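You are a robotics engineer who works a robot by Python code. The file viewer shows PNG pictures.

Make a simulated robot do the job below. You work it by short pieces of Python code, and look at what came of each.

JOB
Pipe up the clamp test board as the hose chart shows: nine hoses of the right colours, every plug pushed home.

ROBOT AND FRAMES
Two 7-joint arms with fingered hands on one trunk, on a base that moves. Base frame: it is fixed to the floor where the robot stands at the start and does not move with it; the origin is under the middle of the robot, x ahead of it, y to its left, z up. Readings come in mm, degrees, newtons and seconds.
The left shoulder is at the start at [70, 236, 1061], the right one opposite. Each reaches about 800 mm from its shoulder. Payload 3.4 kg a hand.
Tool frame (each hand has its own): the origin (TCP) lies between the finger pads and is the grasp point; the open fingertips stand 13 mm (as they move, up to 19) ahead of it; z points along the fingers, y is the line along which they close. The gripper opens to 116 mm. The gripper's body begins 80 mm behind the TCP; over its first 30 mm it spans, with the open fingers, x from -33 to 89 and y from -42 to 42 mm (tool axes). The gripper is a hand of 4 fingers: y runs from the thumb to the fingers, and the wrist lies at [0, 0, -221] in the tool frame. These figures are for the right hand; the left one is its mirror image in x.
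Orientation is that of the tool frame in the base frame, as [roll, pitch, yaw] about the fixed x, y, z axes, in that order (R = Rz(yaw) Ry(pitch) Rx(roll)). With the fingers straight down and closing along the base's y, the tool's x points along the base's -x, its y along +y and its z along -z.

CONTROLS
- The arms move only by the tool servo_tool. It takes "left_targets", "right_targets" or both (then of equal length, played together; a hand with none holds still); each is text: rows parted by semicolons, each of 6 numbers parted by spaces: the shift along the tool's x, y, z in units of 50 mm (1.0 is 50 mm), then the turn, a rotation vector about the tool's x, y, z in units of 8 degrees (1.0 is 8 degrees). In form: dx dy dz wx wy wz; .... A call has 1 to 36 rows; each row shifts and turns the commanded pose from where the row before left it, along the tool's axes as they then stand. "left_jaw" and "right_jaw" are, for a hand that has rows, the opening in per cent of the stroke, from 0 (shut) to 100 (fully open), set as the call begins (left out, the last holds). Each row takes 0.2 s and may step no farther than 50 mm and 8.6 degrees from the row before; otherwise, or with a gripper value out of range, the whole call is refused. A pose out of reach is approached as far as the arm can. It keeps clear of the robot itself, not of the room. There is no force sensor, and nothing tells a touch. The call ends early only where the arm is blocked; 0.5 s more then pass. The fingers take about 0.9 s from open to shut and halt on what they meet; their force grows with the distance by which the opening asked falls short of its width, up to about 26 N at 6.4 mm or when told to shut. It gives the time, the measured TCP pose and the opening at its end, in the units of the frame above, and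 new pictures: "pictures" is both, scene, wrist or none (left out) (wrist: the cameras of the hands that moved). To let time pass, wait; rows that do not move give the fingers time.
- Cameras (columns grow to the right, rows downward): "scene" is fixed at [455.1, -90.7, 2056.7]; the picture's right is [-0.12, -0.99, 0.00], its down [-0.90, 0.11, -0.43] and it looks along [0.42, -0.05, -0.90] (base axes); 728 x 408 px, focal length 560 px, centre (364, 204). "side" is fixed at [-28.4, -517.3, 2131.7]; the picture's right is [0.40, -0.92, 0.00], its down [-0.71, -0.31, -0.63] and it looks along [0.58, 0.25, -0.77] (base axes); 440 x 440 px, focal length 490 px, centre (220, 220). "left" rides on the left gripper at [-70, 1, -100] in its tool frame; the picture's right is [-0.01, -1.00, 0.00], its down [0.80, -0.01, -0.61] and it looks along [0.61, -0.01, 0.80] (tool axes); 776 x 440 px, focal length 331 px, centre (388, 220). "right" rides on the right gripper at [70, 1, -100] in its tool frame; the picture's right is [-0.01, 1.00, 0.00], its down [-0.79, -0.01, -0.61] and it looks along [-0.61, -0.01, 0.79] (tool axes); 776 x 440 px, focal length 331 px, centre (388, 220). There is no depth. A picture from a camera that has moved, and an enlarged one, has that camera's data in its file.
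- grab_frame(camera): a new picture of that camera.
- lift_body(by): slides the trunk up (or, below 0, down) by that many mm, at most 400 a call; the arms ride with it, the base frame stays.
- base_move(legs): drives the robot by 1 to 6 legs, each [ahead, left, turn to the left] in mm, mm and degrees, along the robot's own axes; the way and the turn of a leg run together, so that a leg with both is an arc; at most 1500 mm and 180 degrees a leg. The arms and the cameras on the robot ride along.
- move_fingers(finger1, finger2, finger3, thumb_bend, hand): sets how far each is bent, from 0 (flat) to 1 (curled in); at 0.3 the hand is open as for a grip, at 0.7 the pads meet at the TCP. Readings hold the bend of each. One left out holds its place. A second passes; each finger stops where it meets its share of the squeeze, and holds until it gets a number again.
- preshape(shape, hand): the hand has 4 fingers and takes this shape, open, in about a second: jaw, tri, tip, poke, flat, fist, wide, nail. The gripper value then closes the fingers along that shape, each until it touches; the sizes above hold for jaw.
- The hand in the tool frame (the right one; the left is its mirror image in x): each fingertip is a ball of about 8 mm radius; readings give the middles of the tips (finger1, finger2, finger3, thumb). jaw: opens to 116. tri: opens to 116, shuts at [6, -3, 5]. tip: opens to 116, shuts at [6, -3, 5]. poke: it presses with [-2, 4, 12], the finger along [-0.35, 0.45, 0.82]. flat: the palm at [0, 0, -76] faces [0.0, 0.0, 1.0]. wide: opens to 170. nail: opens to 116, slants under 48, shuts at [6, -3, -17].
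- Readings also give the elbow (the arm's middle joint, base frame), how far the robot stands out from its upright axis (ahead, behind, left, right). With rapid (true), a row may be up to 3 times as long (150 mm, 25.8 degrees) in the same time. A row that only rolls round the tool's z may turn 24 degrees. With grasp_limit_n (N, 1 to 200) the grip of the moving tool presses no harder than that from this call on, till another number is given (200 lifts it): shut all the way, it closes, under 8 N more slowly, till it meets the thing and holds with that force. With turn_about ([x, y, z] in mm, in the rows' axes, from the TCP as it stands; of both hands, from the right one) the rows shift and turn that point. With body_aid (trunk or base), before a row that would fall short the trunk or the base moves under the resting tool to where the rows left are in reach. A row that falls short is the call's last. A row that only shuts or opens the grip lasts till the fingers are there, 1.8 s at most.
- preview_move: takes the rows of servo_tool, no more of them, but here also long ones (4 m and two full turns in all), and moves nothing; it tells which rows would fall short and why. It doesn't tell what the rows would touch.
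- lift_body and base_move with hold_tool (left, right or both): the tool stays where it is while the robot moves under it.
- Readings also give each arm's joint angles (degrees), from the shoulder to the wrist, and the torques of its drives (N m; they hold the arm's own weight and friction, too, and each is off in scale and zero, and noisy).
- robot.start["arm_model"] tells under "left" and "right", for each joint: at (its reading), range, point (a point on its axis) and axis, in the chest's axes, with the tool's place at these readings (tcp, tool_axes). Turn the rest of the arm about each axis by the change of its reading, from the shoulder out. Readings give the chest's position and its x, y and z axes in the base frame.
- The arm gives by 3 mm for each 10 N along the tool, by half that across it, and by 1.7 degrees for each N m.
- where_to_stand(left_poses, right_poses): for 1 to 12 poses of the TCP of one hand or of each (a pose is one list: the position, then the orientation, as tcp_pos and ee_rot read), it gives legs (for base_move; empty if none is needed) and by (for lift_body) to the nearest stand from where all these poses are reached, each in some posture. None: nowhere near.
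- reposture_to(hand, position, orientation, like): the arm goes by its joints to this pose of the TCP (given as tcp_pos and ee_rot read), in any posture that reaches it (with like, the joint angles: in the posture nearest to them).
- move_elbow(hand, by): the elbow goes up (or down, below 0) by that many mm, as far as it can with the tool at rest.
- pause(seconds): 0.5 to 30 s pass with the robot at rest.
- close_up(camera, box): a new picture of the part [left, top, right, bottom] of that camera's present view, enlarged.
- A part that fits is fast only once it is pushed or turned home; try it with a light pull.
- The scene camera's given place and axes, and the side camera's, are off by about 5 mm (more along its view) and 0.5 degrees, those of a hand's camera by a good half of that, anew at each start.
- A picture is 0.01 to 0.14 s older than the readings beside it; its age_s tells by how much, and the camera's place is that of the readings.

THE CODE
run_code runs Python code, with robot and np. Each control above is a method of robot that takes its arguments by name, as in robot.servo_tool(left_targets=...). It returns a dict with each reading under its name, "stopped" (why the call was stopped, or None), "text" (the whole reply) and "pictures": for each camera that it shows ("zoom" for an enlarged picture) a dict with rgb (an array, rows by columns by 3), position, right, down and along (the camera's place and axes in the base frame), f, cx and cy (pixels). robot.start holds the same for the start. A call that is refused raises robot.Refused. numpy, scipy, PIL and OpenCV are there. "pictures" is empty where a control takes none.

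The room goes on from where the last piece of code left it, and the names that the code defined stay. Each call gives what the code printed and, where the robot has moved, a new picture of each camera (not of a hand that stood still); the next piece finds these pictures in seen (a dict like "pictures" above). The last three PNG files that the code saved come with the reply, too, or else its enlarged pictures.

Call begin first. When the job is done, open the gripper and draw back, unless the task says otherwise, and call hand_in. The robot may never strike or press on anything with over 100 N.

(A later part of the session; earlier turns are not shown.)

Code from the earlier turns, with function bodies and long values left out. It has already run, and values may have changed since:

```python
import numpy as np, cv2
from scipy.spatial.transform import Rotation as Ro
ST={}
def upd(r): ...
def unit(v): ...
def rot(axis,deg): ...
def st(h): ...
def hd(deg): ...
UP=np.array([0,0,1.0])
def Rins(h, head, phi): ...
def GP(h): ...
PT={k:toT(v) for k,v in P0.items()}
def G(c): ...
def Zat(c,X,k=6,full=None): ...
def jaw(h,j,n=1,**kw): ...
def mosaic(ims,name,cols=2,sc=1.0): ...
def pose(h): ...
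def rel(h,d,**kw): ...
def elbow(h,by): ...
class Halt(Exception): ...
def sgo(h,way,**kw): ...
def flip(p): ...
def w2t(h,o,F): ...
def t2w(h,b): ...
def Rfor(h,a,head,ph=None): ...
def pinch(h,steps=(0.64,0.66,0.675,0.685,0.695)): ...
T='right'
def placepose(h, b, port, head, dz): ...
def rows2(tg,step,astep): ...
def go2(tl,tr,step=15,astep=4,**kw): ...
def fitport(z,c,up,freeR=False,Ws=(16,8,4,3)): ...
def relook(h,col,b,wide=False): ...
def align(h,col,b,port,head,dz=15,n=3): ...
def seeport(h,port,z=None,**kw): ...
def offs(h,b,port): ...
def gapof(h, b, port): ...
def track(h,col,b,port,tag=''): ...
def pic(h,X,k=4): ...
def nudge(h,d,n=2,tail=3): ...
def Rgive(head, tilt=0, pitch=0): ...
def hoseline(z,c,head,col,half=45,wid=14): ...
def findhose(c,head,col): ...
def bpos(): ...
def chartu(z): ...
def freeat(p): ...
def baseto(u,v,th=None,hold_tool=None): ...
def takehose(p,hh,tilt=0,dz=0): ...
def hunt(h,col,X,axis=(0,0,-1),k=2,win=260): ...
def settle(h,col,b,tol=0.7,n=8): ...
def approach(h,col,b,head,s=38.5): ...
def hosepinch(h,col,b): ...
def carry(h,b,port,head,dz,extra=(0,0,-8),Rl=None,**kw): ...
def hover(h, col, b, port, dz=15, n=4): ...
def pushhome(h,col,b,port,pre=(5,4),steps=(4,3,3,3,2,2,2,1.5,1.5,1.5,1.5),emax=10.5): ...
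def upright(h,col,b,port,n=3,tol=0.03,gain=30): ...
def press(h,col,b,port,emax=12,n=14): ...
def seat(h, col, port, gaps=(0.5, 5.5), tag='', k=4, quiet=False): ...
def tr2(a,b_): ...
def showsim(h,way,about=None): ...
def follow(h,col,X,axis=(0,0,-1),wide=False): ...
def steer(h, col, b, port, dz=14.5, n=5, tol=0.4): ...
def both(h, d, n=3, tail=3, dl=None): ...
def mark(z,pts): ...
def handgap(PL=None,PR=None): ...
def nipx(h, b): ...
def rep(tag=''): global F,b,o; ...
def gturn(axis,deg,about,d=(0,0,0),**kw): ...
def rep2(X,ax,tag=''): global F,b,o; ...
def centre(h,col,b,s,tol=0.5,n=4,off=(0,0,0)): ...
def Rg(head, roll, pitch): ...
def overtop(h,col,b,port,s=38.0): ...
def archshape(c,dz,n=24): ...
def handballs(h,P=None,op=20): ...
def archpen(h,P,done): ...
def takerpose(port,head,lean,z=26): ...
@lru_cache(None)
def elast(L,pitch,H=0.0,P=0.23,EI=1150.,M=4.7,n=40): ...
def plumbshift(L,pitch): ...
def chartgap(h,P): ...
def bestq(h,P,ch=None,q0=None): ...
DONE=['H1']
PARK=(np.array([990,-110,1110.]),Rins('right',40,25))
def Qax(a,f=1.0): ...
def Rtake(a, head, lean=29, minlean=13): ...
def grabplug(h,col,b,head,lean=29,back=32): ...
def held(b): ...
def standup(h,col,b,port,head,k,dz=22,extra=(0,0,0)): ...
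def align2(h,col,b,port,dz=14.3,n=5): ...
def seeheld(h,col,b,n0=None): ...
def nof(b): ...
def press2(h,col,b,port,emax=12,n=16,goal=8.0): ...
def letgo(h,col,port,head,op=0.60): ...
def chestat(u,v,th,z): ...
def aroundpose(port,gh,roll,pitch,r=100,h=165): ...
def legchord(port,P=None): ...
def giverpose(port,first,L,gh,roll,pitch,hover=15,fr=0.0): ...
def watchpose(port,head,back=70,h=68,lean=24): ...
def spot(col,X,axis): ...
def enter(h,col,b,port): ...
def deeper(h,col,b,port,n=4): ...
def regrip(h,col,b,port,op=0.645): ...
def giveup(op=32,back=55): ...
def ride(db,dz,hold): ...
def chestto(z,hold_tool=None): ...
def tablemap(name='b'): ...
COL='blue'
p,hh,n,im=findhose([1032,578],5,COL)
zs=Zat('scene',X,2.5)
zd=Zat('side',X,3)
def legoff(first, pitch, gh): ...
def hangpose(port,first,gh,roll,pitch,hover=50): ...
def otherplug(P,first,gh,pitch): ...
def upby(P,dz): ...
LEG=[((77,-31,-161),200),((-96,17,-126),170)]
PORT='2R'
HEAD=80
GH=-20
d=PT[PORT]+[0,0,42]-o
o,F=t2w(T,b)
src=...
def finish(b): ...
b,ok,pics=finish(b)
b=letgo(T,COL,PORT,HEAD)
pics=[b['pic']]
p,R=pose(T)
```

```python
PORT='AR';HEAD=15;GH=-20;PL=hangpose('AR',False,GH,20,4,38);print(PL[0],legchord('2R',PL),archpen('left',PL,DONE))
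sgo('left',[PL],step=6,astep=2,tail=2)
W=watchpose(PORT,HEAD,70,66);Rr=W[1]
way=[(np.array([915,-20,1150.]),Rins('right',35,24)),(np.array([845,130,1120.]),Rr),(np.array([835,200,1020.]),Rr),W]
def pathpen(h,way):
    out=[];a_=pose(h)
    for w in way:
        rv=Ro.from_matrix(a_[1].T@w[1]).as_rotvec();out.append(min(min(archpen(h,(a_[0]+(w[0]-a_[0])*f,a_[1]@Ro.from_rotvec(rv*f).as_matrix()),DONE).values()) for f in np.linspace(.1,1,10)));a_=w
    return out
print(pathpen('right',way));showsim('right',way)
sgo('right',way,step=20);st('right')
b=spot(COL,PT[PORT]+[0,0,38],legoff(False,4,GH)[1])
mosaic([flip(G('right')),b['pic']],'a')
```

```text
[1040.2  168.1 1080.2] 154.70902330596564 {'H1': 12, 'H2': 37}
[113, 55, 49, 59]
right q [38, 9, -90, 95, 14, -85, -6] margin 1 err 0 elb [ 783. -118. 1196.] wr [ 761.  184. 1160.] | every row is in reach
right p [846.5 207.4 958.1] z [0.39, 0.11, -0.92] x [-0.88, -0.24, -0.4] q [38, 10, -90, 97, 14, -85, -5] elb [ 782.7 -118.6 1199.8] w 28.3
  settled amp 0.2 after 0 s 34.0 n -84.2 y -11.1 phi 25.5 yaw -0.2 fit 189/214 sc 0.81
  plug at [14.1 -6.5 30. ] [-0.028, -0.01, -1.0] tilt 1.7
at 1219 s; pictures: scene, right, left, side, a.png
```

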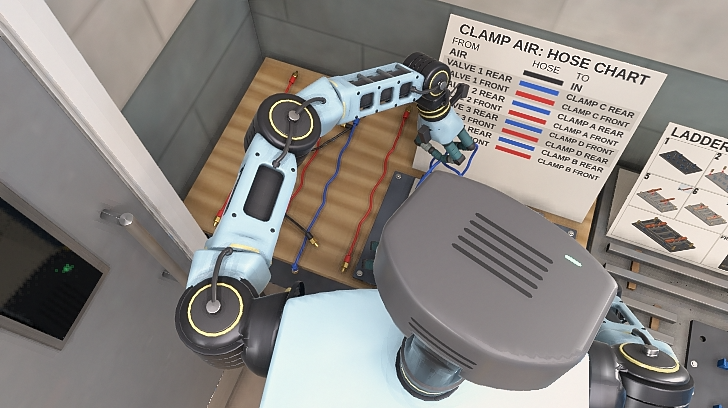

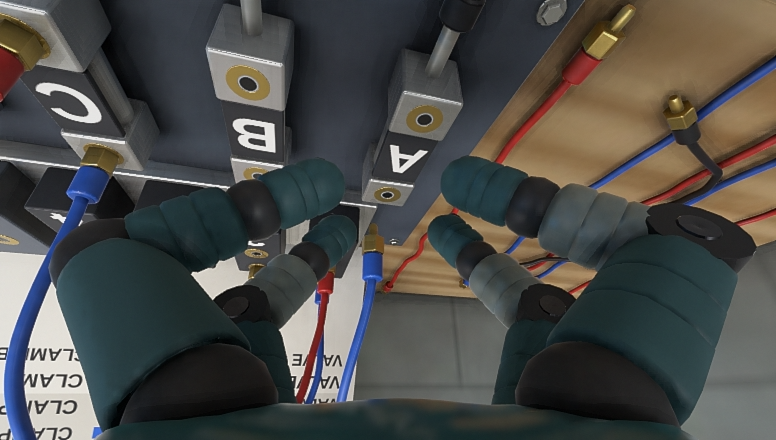

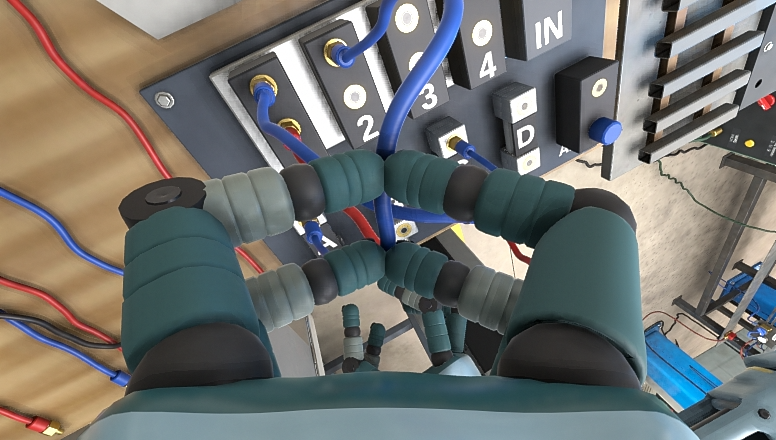

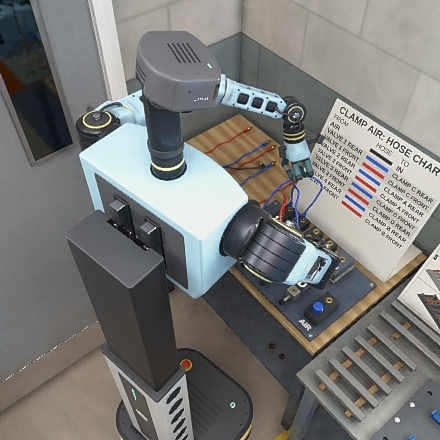

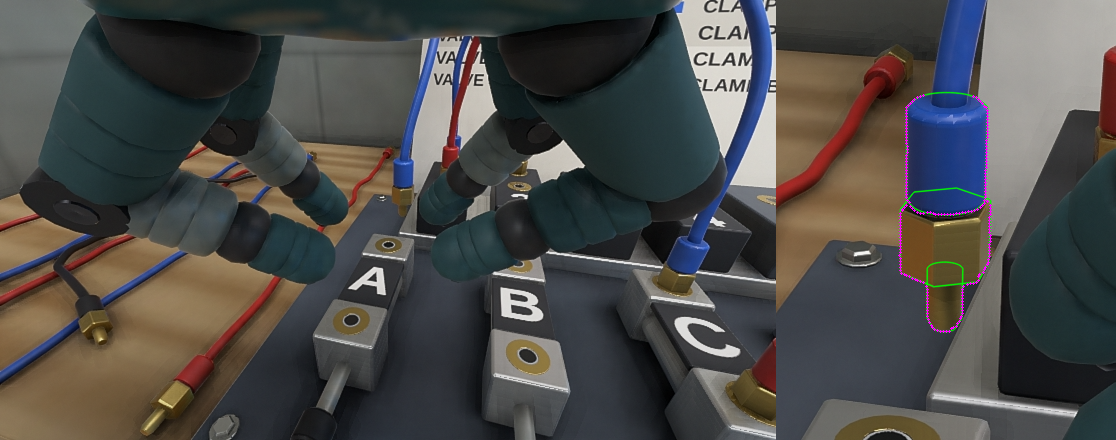

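```python
src='''
def prep(b,k,lean=29,hover=38):
    o,F=t2w(T,b);d=PT[PORT]+[0,0,hover]-o
    if np.linalg.norm(d)>6:
        rel('left',d,step=5,tail=3);b=follow(T,COL,o+d,F[:,2],wide=True);b=settle(T,COL,b);o,F=t2w(T,b);print('  now at',o-PT[PORT],F[:,2].round(3).tolist())
        if np.linalg.norm(o-PT[PORT]-[0,0,hover])>16: raise Halt('plug did not follow')
    b,pics=grabplug(T,COL,b,HEAD,lean=lean);globals()['pics']=pics;globals()['b']=b
    b=standup(T,COL,b,PORT,HEAD,k)
    b,ok=align2(T,COL,b,PORT);return b,ok,pics+[b['pic'],pic(T,PT[PORT]+[0,0,15],3)]
'''
open('lib47.py','w').write(src);exec(src)
b,ok,pics=prep(b,1.5,hover=34);print(ok);mosaic(pics,'a',4)
```

```text
settled amp 0.6 after 1 s 30.3 n -71.6 y -2.5 phi 24.8 yaw 0.5 fit 174/222 sc 0.80
  now at [ 0.1 -1.  34.8] [-0.019, 0.005, -1.0]
  handgap (90.0, 17, 9) arches {'H1': 83, 'H2': 65}
  settled amp 0.3 after 0 s 22.4 n -31.2 y -2.7 phi 27.0 yaw -0.2 fit 214/275 sc 0.79
  centred s 22.6 n 1.5 y -0.0 phi 27.5 yaw -0.7 fit 244/320 sc 0.75
tips [[-18.1, 12.8, 5.9], [-18.4, -12.1, 4.0]]
  pinched s 22.1 n 1.6 y 0.8 phi 28.1 yaw -3.5 fit 210/279
  shift [ 0.9 -4.3  1.2] handgap (87.0, 17, 9) arches {'H1': 82, 'H2': 69}
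  stood s 22.1 n 1.5 y 0.8 phi 28.5 yaw -3.6 fit 208/277 [-0.003, -0.004, -1.0]
   s 22.1 n 1.5 y 0.8 phi 28.6 yaw -3.6 fit 209/275 | tip [-1.6 -1.1 11. ] axis [-0.003, -0.004] 120
   s 22.2 n 1.2 y 0.8 phi 28.7 yaw -3.6 fit 196/280 | tip [0.7 0.4 4.2] axis [-0.005, -0.005] 106
   s 22.2 n 1.3 y 0.8 phi 28.8 yaw -3.5 fit 204/279 | tip [-0.3  0.3  3.7] axis [-0.009, -0.005] 106
True
at 1246 s; pictures: scene, right, left, side, a.png
```

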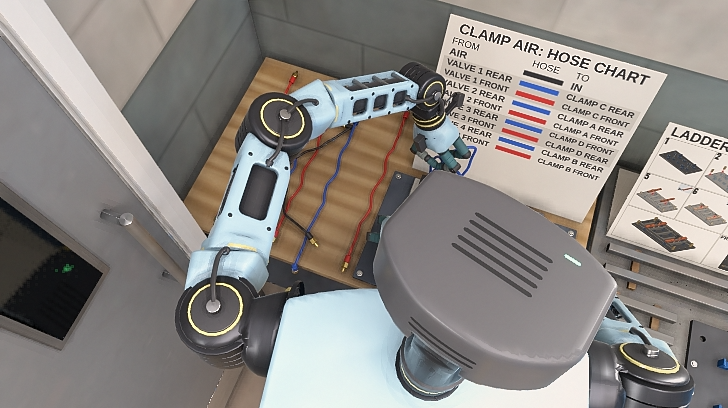

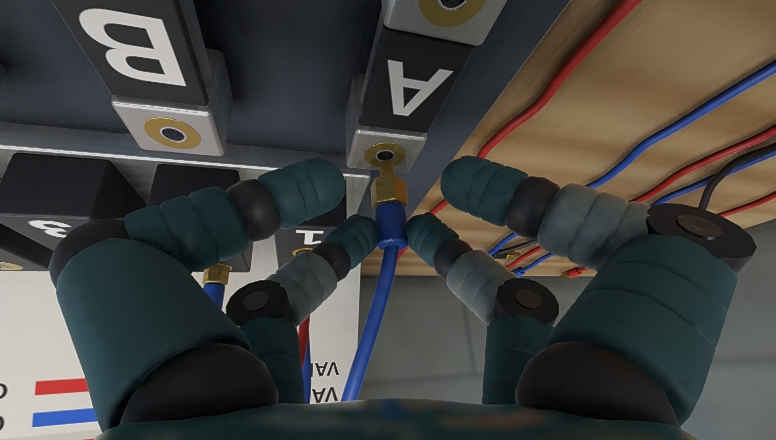

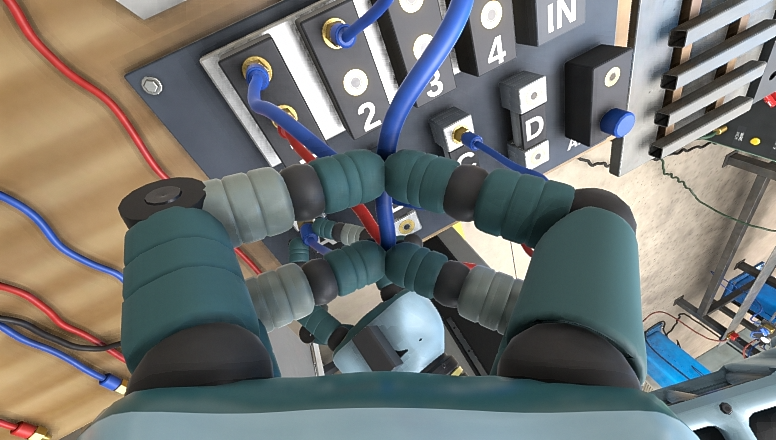

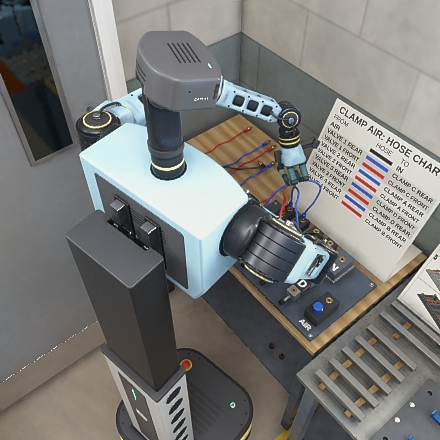

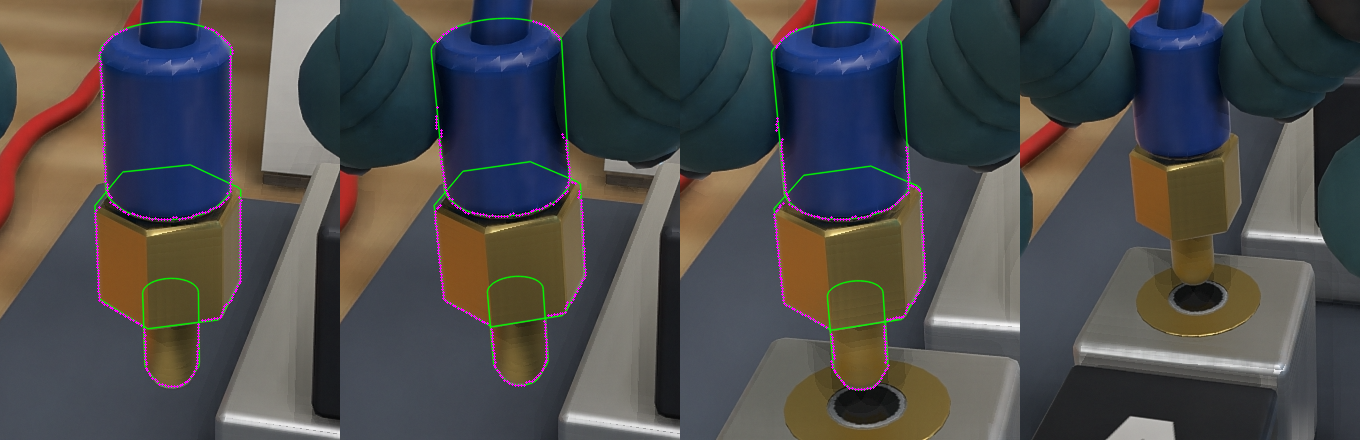

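```python
nudge('left',hd(148)*20+[0,0,6],5)
b,ok=align2(T,COL,b,PORT)
if ok: b,ok,pics=finish(b)
print(ok);mosaic(pics,'a',4)
```

```text
s 22.5 n 0.7 y 0.9 phi 31.7 yaw -3.3 fit 208/278 | tip [-1.3  0.1  3.4] axis [-0.058, -0.016] 106
   s 22.3 n 1.5 y 0.8 phi 31.3 yaw -3.4 fit 208/284 | tip [-0.7 -0.   3.3] axis [0.005, 0.006] 104
   s 22.3 n 1.5 y 0.8 phi 31.3 yaw -3.4 fit 213/279 | tip [-0.7 -0.   3.3] axis [0.004, 0.006] 105
   s 22.3 n 1.5 y 0.8 phi 31.2 yaw -3.4 fit 219/283 | tip [-0.7 -0.   3.3] axis [0.004, 0.007] 105
   s 22.3 n 1.6 y 0.8 phi 30.6 yaw -3.5 fit 207/279 | tip [ 0.7 -0.5  3.9] axis [0.016, 0.007] 104
   s 22.3 n 1.5 y 0.8 phi 31.3 yaw -3.4 fit 217/280 | tip [-0.5 -0.7  3.2] axis [0.004, 0.006] 106
False
at 1254 s; pictures: scene, right, left, side, a.png
```

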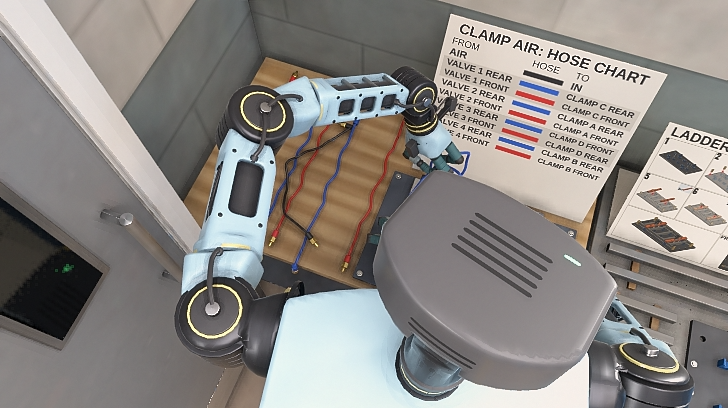

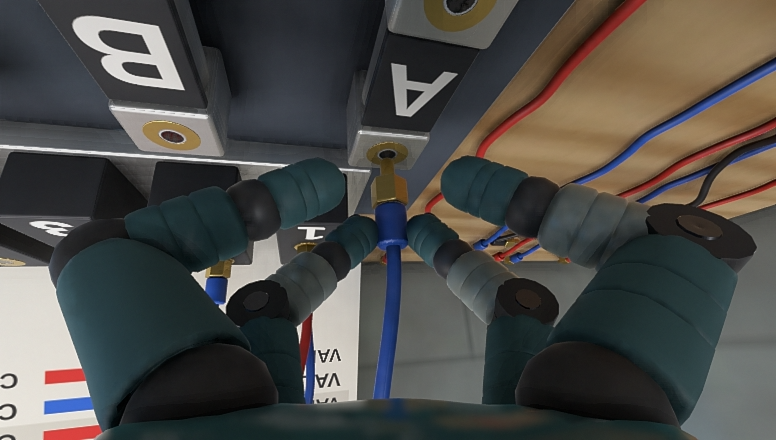

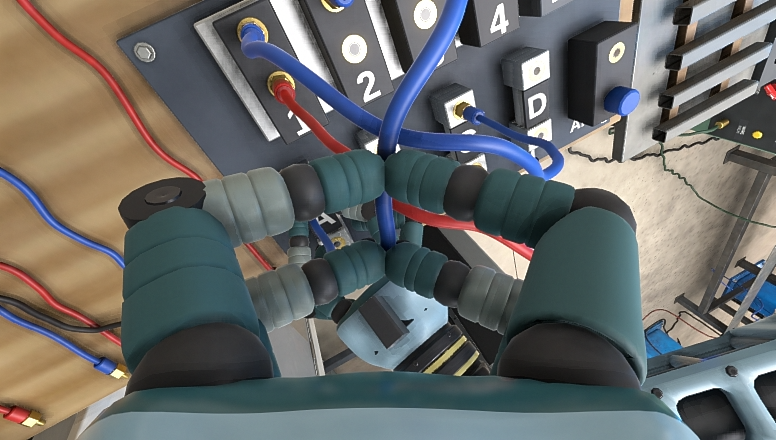

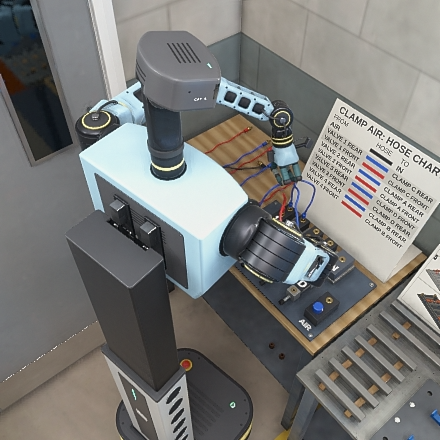

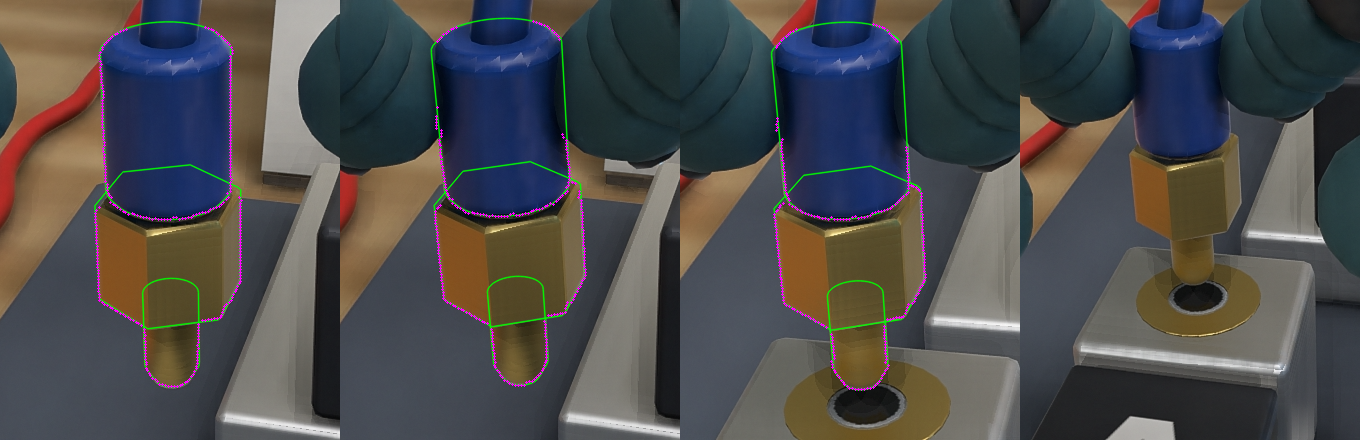

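```python
src=open('lib34.py').read().replace("np.hypot(*tp[:2])<0.5 and","np.hypot(*tp[:2])<(0.55 if i<2 else 0.8) and").replace("np.hypot(*tp[:2])<0.8 and np.hypot(*a[:2])<0.05","np.hypot(*tp[:2])<1.1 and np.hypot(*a[:2])<0.05");open('lib34.py','w').write(src);exec(src)
b,ok,pics=finish(b);print(ok);mosaic(pics,'a',4)
```

```text
in s 22.5 n 0.1 y 0.6 fit 185/236 gap 9.0 lat 1.7 [-0.101, -0.048] 105 e [ 1.2 -0.1  0.2] [[12.8, 5.9], [-12.1, 4.0]]
 in s 22.8 n -0.8 y 0.5 fit 184/228 gap 8.1 lat 1.2 [-0.087, -0.032] 105 e [ 1.2  0.5 -0.9] [[12.0, 5.3], [-12.0, 5.2]]
 in s 21.1 n -2.3 y 0.2 fit 155/198 gap 7.8 lat 0.8 [-0.056, 0.003] 104 e [ 0.1 -1.2 -0.8] [[9.3, 5.6], [-8.9, 4.8]]
 in s 17.9 n 0.6 y 0.1 fit 159/202 gap 7.9 lat 0.9 [0.042, 0.009] 101 e [ 0.8 -0.  -2.1] [[9.6, 6.4], [-10.0, 5.0]]
 in s 16.6 n 0.5 y 1.1 fit 135/176 gap 7.6 lat 2.1 [0.002, -0.019] 102 e [0.3 0.4 0.9] [[11.1, 4.8], [-8.6, 4.2]]
 in s 14.2 n 1.0 y 1.4 fit 140/183 gap 7.1 lat 1.8 [0.04, -0.034] 99 e [ 0.   0.2 -0.6] [[11.1, 4.8], [-8.6, 3.7]]
 in s 12.0 n 2.1 y 0.0 fit 173/216 gap 6.4 lat 1.2 [0.071, 0.05] 95 e [ 0.4  1.  -1.3] [[9.1, 3.6], [-12.7, 6.3]]
 over s 36.6 n 2.3 y 1.1 fit 223/304 gap 5.8 lat 1.6 [0.03, -0.012] 88 e [-0.1 -0.1  0.4] [[10.7, 5.9], [-9.4, 4.8]]
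-3.0 s 33.4 n 5.8 y 2.4 fit 222/291 gap 6.8 lat 2.0 [0.119, -0.036] 88 e [-0.9  0.3  1.4] [[10.1, 5.7], [-7.7, 6.0]]
-3.0 s 32.9 n 3.8 y -1.8 fit 227/310 gap 4.2 lat 1.4 [0.025, 0.05] 82 e [-0.8  0.7  0.4] [[7.2, 3.3], [-12.1, 3.8]]
-3.0 s 34.7 n 2.2 y 3.5 fit 240/287 gap 3.7 lat 0.6 [0.028, -0.065] 82 e [ 0.6 -1.   4.3] [[11.6, 7.1], [-6.7, 6.1]]
-3.0 s 34.6 n 3.2 y 3.0 fit 220/273 gap 0.3 lat 0.2 [0.028, -0.036] 56 e [0.2 0.5 2.3] [[10.4, 6.8], [-6.7, 6.1]]
-3.0 s 31.7 n 4.5 y -0.4 fit 226/276 gap 0.2 lat 0.4 [0.037, 0.01] 58 e [0.1 2.6 2.8] [[7.4, 4.2], [-12.8, 4.2]]
-3.0 s 24.4 n 4.1 y 3.9 fit 213/263 gap -0.2 lat 0.2 [0.001, -0.016] 53 e [ 1.8 -0.3 -1.9] [[15.3, 5.3], [-9.1, 3.7]]
False
at 1278 s; pictures: scene, right, left, side, a.png
```

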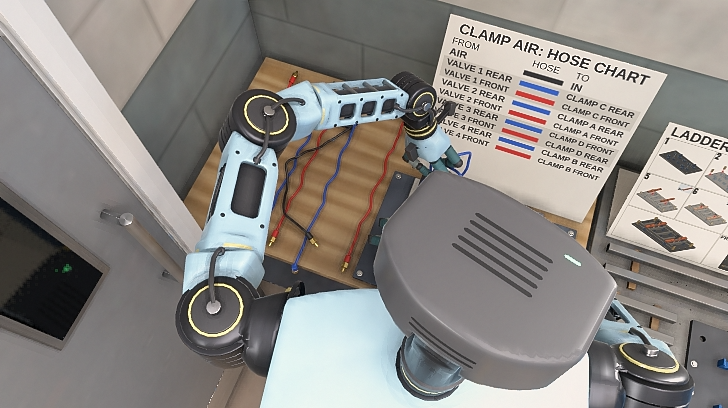

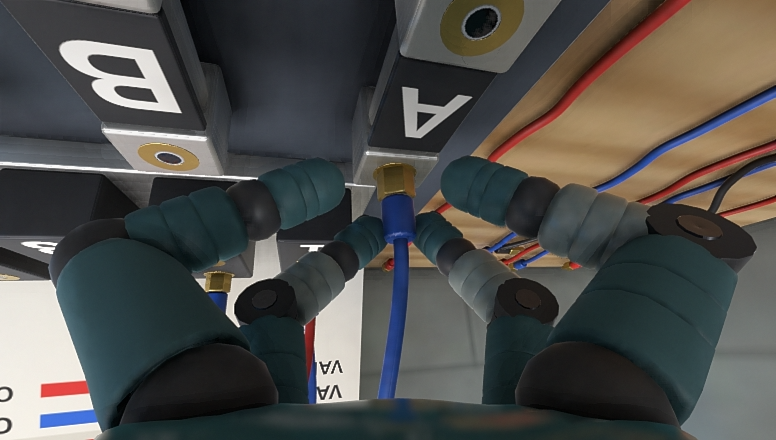

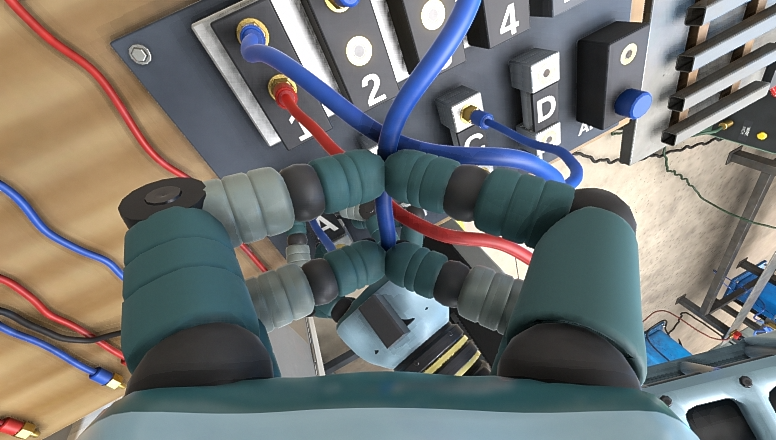

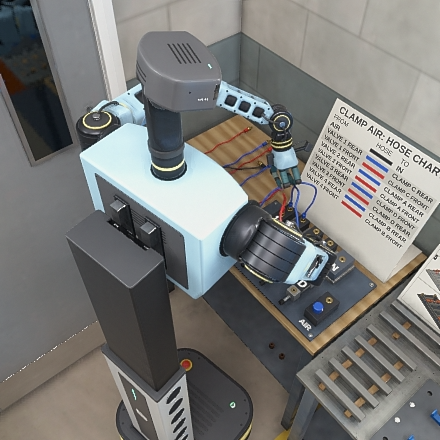

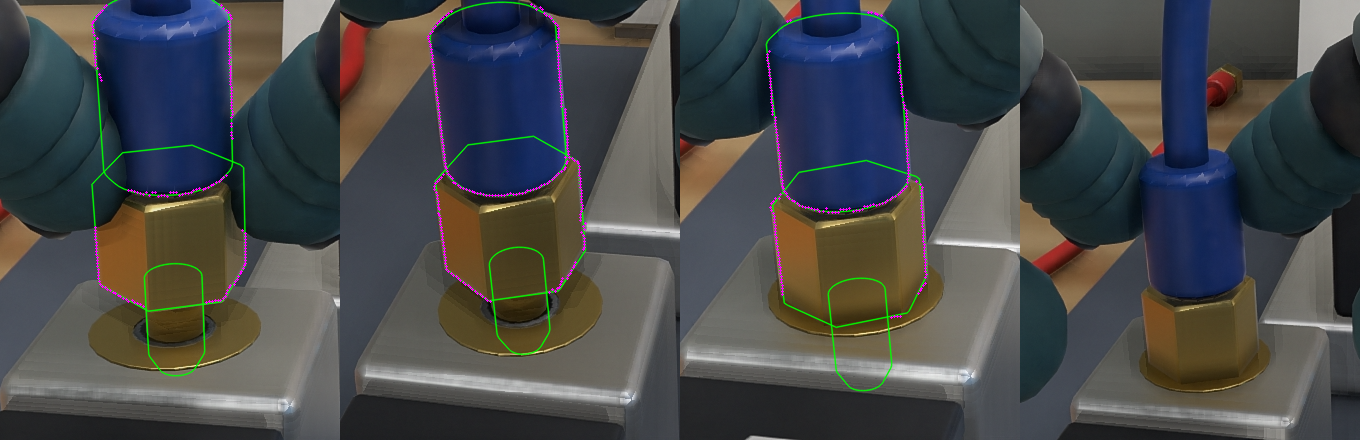

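```python
src='''
def press2(h,col,b,port,emax=12,n=16,goal=7.5):
    ok=False;pics=[];last=np.zeros(2)
    for i in range(n):
        a=b['aw'];ez=ST['e'][2];tl=np.hypot(*a[:2]);g=b['sh'][2];d=np.r_[a[:2]*11,0]
        if np.linalg.norm(d)>1.2: d*=1.2/np.linalg.norm(d)
        if tl<0.03 or ez<1.2 or g<1.0: d*=0
        d[2]=-(3 if ez<4.5 else 2) if (tl<0.1 or ez<3) else 0
        if g<1.0 and ez>6: d[2]=-1.5
        r=nudge(h,d,2);b=seat(h,col,port,(g,max(g-2.5,0.2)) if g>1.2 and ez>2 else (g,),tag='%4.1f'%d[2]);ez=ST['e'][2]
        if i%3==2: pics.append(b['pic'])
        if b['sh'][2]<0.9 and ez>goal and g<1.2: ok=True;break
        if np.hypot(*b['aw'][:2])>0.2 or ez>emax or r['stopped'] or b['n']<70 or (GP(h)-b['o'])@-b['a']<29: break
    return b,ok,pics+[b['pic'],pic(h,PT[port]+[0,0,22],3)]
'''
open('lib48.py','w').write(src);exec(src)
src=open('lib42.py').read().replace("fing(h,finger2=0.70,finger3=0.70)\n    EST","fing(h,finger2=0.708,finger3=0.708)\n    EST");open('lib42.py','w').write(src);exec(src)
ST['e']=np.zeros(3);b=regrip(T,COL,b,PORT,0.63)
b,ok,pics=press2(T,COL,b,PORT);print(ok);mosaic(pics[-3:],'a',4)
```

```text
over s 37.4 n -0.1 y -0.6 fit 220/273 gap -0.0 lat 0.2 [-0.001, -0.014] 59 e [-0.   0.1  0.4] [[9.2, 4.9], [-11.4, 5.6]]
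-3.0 s 36.1 n 0.1 y 0.9 fit 224/261 gap 0.2 lat 0.4 [0.009, -0.023] 64 e [-0.5  0.2  2.8] [[10.5, 5.3], [-9.5, 5.0]]
-3.0 s 35.7 n -0.8 y 0.7 fit 230/267 gap -0.1 lat 0.2 [-0.006, -0.029] 57 e [-0.6  0.3  5. ] [[10.1, 6.2], [-9.5, 5.0]]
-2.0 s 34.6 n 0.5 y 0.5 fit 219/258 gap 0.2 lat 1.0 [0.019, -0.011] 60 e [-1.3 -0.5  7. ] [[9.4, 4.8], [-9.5, 5.0]]
-1.5 s 34.3 n 0.4 y 0.6 fit 228/255 gap 0.1 lat 0.0 [0.011, -0.013] 59 e [-0.6  0.4  5.9] [[9.4, 4.8], [-9.5, 5.0]]
-2.0 s 35.4 n -1.5 y 0.5 fit 230/260 gap -0.2 lat 0.4 [-0.019, -0.022] 60 e [-1.8 -0.5  9.1] [[9.9, 5.5], [-9.4, 6.7]]
True
at 1289 s; pictures: scene, right, side, a.png
```

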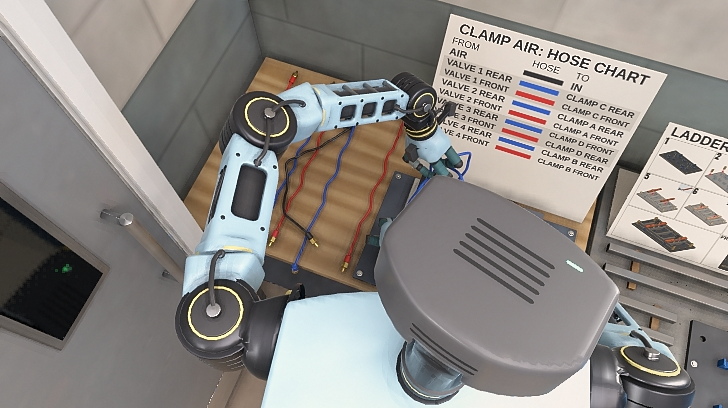

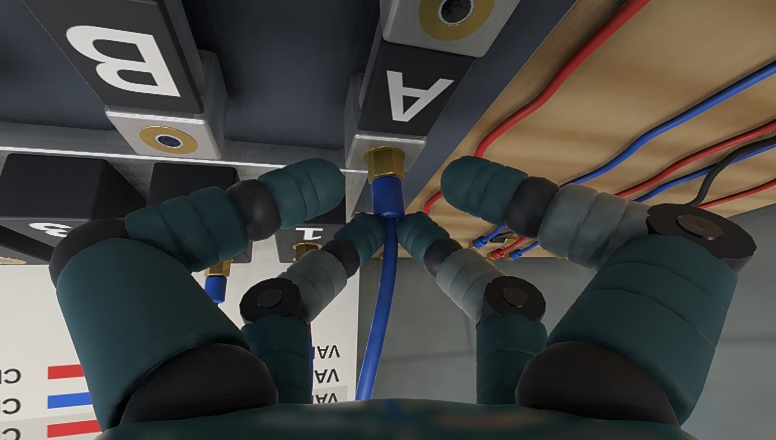

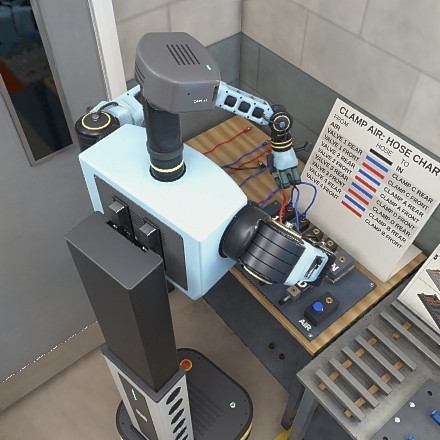

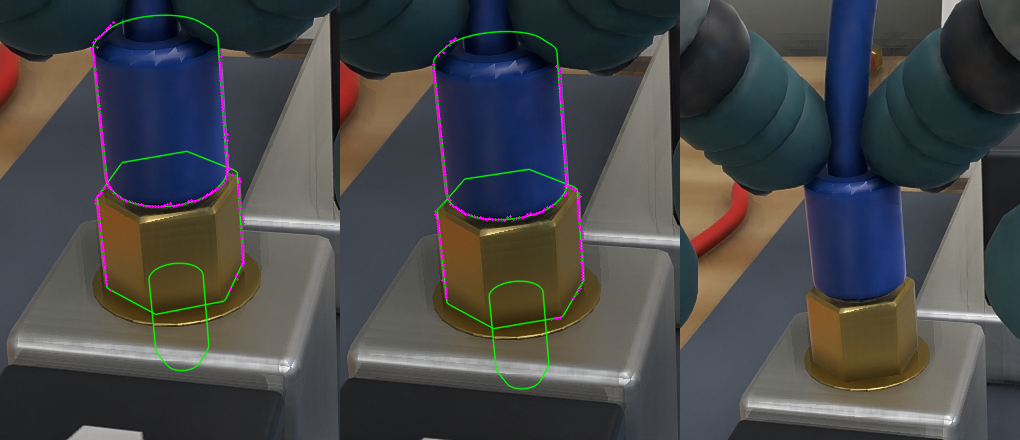

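```python
b=letgo(T,COL,PORT,HEAD);pics=[b['pic']]
Rr=Rins('right',15,24)
sgo(T,[(np.array([850,207,965.]),Rr),(np.array([838,195,1030.]),Rr),(np.array([850,125,1125.]),Rr),(np.array([915,-20,1150.]),Rins('right',35,24)),(PARK[0]+[0,0,110],PARK[1])],step=20)
rel('left',[-4,3,22],step=6)
ims=giveup(32,70);DONE.append('H3')
mosaic(pics+ims,'a',3)
```

```text
free s 37.2 n -0.7 y -0.6 fit 223/274 gap -0.1 lat 1.1 [-0.005, -0.011] 60 e [-2.1  1.2  1.3] [[23.8, 4.3], [-23.7, 4.3]]
at 1308 s; pictures: scene, right, left, side, a.png
```

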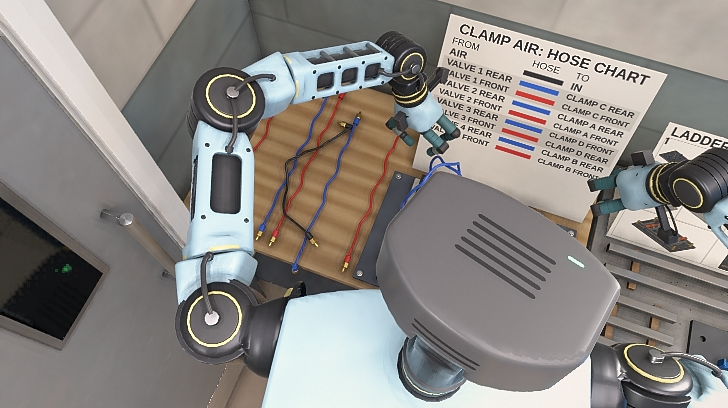

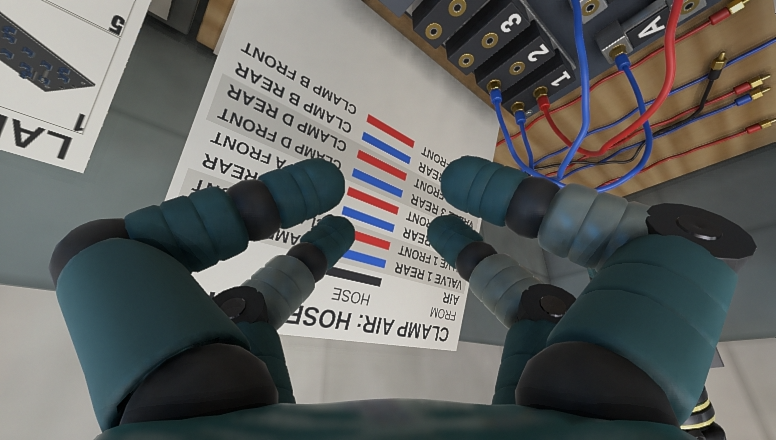

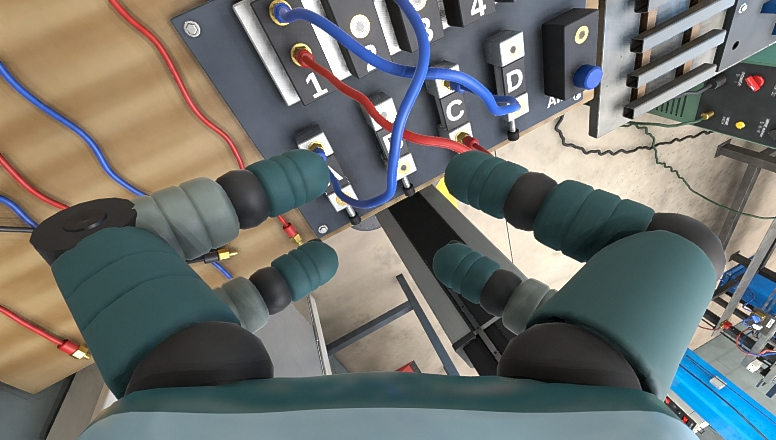

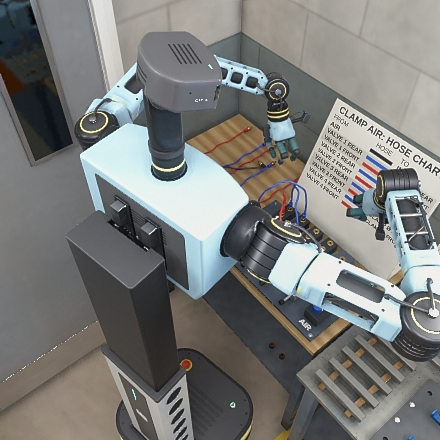

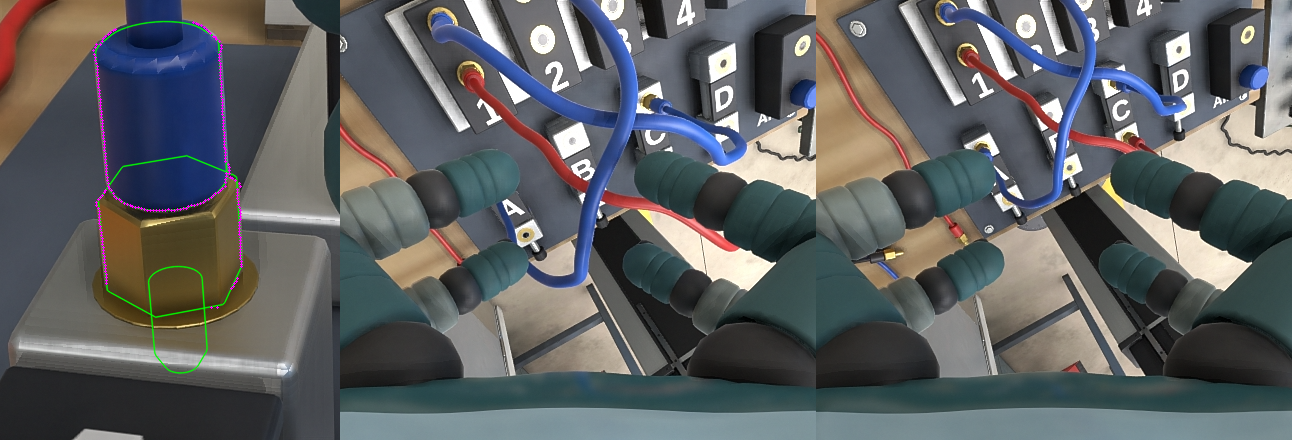

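```python
jaw('left',12)
sgo('left',[(np.array([1030,330,1160.]),Rg(0,10,0))],step=20);st('left')
elbow('left',60);st('left')
def tryit(f,*a,**k):
    try: f(*a,**k);return True
    except Halt as e: print('HALT',e);return False
sgo('left',[(np.array([1040,335,1075.]),Rg(0,8,4))],step=20)
chestto(1270);st('left')
sgo('left',[(np.array([1030,325,925.]),Rg(0,8,4))],step=15);st('left')
COL='red';p,hh,n,im=findhose([1030,318],0,COL);print(p,hh,n)
mosaic([G('left'),im],'a')
```

```text
left p [1028.7  331.3 1159.8] z [0.0, -0.18, -0.98] x [-1.0, -0.0, -0.0] q [105, 28, -122, 73, -59, 66, -66] elb [ 755.5  476.  1465.8] w 14.6
left p [1030.5  329.3 1158.3] z [0.0, -0.18, -0.98] x [-1.0, -0.0, -0.0] q [117, 17, -146, 73, -34, 57, -76] elb [ 761.1  440.4 1513. ] w 14.6
Traceback (most recent call last):
  File "code166", line 8, in <module>
    chestto(1270);st('left')
    ~~~~~~~^^^^^^
Halt: left hand would ride to [1039.6  333.9  930.6]
at 1313 s; pictures: scene, left, side
```

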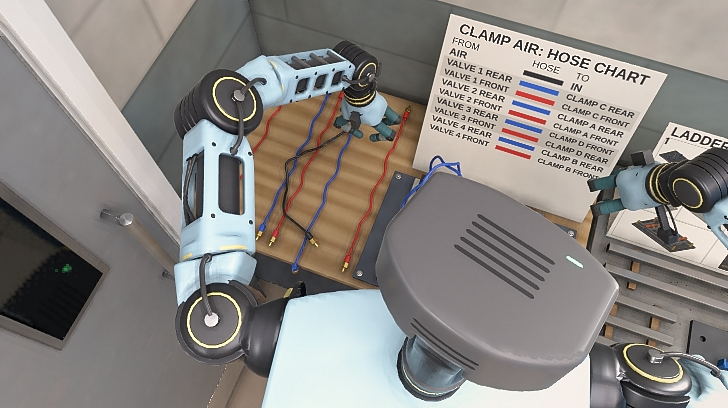

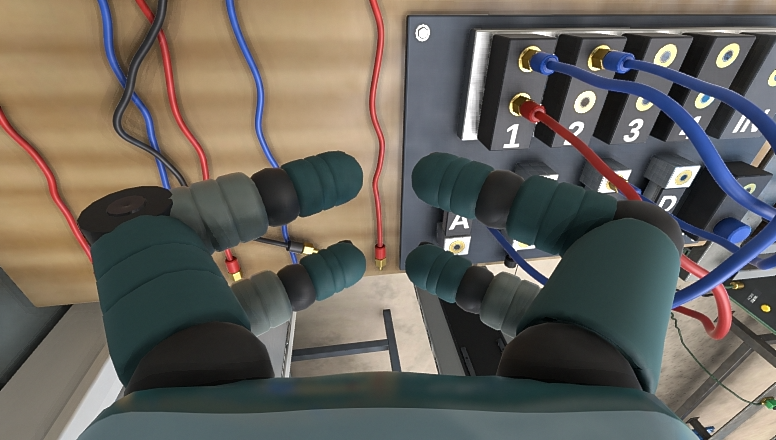

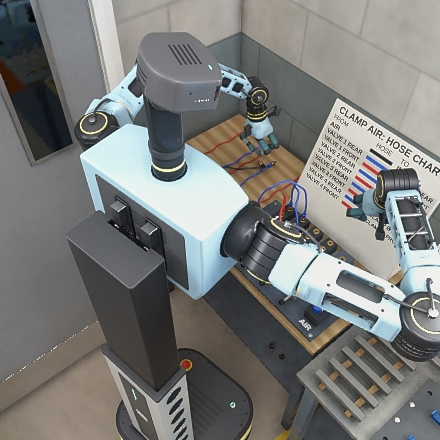

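```python
rel('left',[0,12,10]);chestto(1270);st('left')
sgo('left',[(np.array([1030,325,925.]),Rg(0,8,4))],step=15);st('left')
COL='red';p,hh,n,im=findhose([1030,318],0,COL);print(p,hh,n)
g=G('left');mosaic([g,im],'a')
```

```text
left p [1039.5  348.5  942.3] z [0.06, -0.14, -0.99] x [-1.0, 0.0, -0.06] q [100, 25, -130, 70, -60, 54, -68] elb [ 766.9  469.7 1297.9] w 14.6
left p [1029.9  324.8  924.4] z [0.07, -0.14, -0.99] x [-1.0, -0.0, -0.07] q [96, 25, -125, 73, -67, 53, -62] elb [ 766.8  473.1 1283. ] w 14.6
[1030.   317.4  855. ] -7.9112674913927705 31
at 1318 s; pictures: scene, right, left, side, a.png
```

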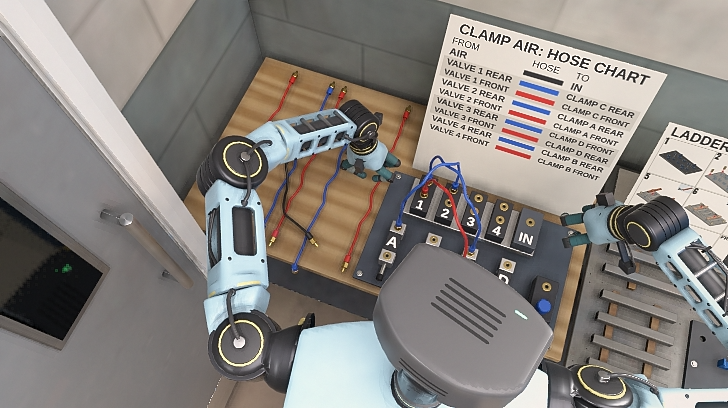

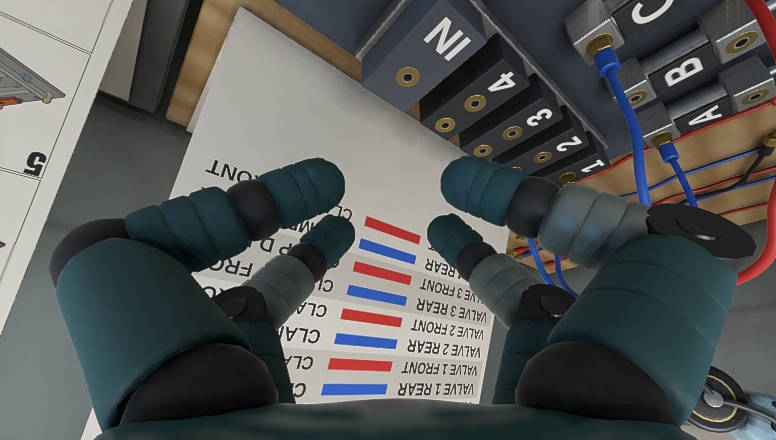

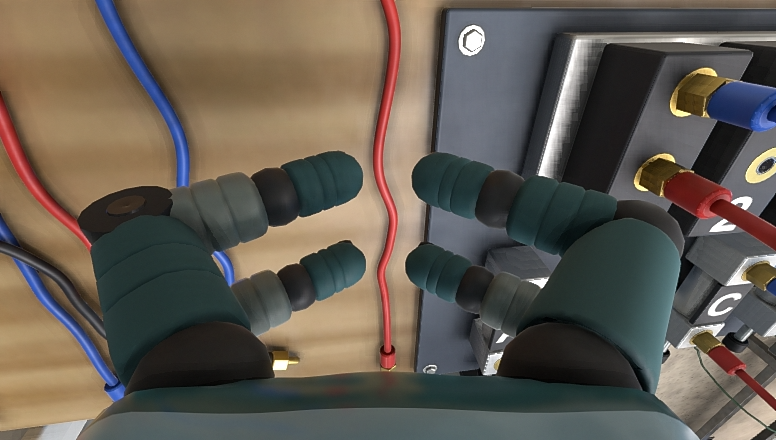

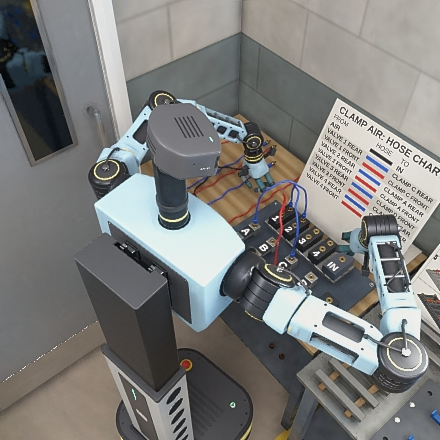

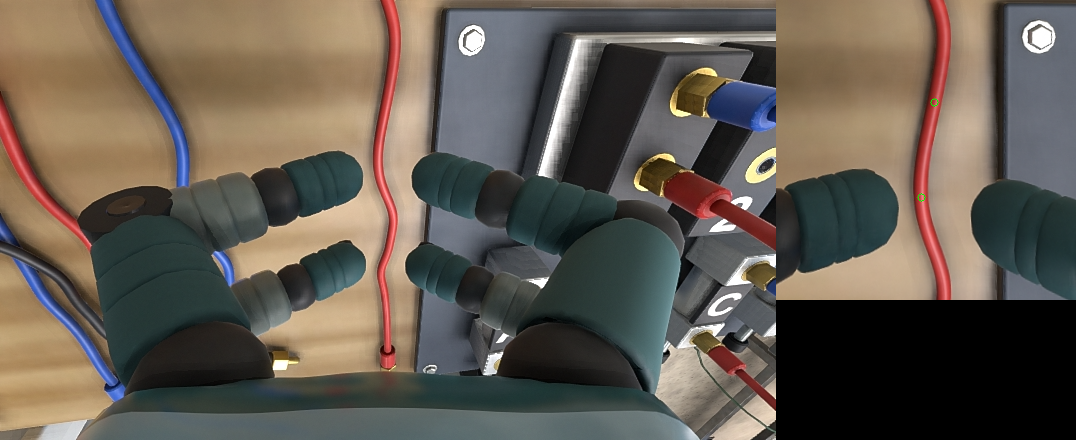

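```python
p,hh,n,im=findhose([1022,319],0,COL);print(p,hh,n)
ims=takehose(p,hh,13,0);mosaic([im]+ims,'a',3)
```

```text
[1022.   317.6  855. ] -3.7558491321625675 31
down e [-0.3  0.1  1.4]
[[-19.2, 7.4, -15.8], [18.7, 7.1, -16.0], [18.5, -7.2, -15.7], [-18.4, -5.9, -16.2]]
[[-19.2, 7.4, -15.8], [18.7, 7.1, -16.0], [18.5, -7.2, -15.7], [-18.4, -5.9, -16.2]]
at 1324 s; pictures: scene, left, side, a.png
```

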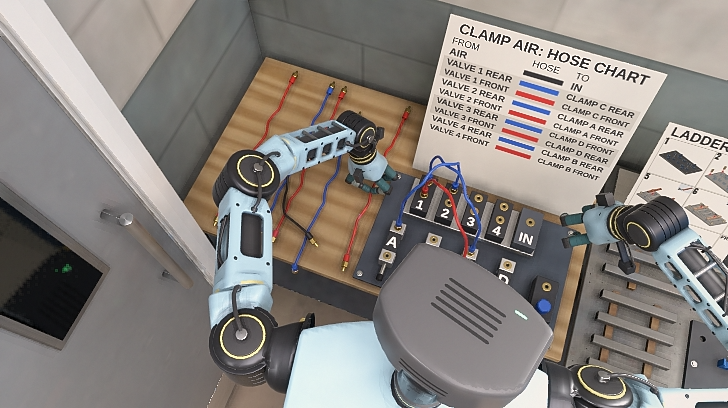

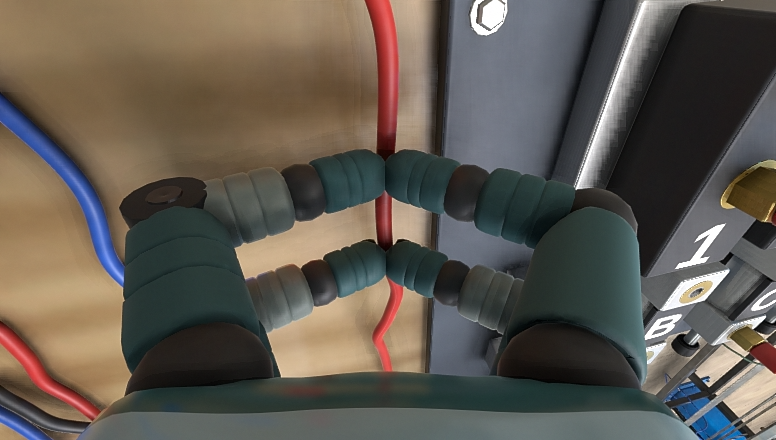

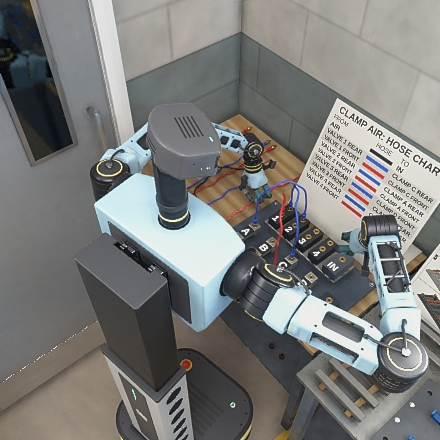

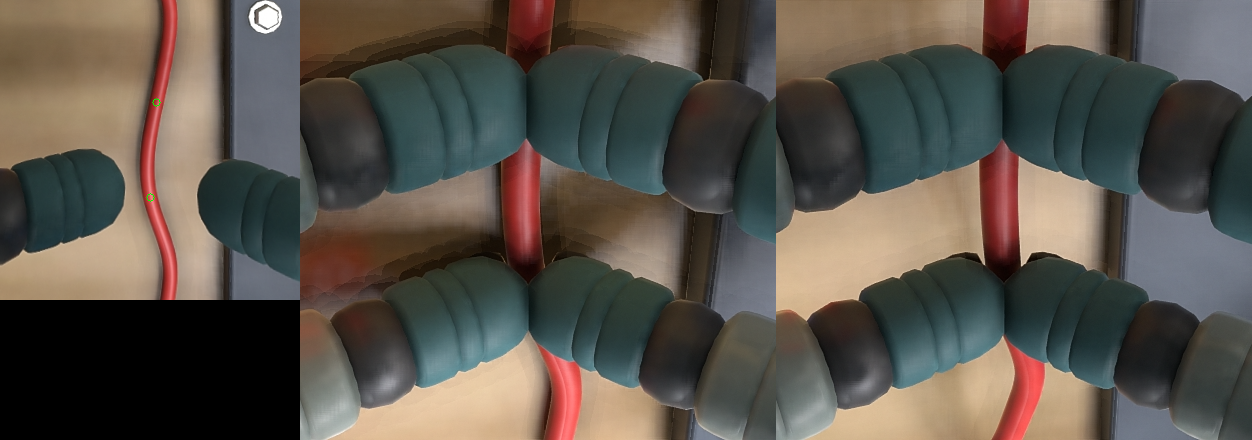

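```python
p0,R0=pose('left')
sgo('left',[(p0+[0,25,70],Rg(0,13,0))],step=9)
chestto(1420)
sgo('left',[(np.array([1010,410,1200.]),Rg(0,15,0))],step=10,tail=3);upd(robot.pause(seconds=1));st('left')
src='''
def hangviews():
    global zs,zd
    X=pose('left')[0]-[0,0,120];zs=Zat('scene',X,2.5);zd=Zat('side',X,3);mosaic([zs,zd],'a')
def setlegs(p1,p2,gh,L1,L2):
    global LEG
    pl,Rl=pose('left');Q=rot(UP,-gh+1e-9);LEG=[(tuple(Q@(p1[0]-(pl+Rl@[-19,0,-12]))),L1),(tuple(Q@(p2[0]-(pl+Rl@[19,0,-12]))),L2)];print(np.round([l[0] for l in LEG]).tolist(),np.round(p1[1],1),np.round(p2[1],1))
'''
open('lib49.py','w').write(src);exec(src);hangviews()
```

```text
err left [0.4 1.4 3. ] 0.2
left p [1010.2  410.8 1201.8] z [0.0, -0.26, -0.97] x [-1.0, 0.0, -0.0] q [107, 42, -118, 74, -58, 74, -76] elb [ 711.   530.2 1471.3] w 0.0
at 1335 s; pictures: scene, right, left, side, a.png
```

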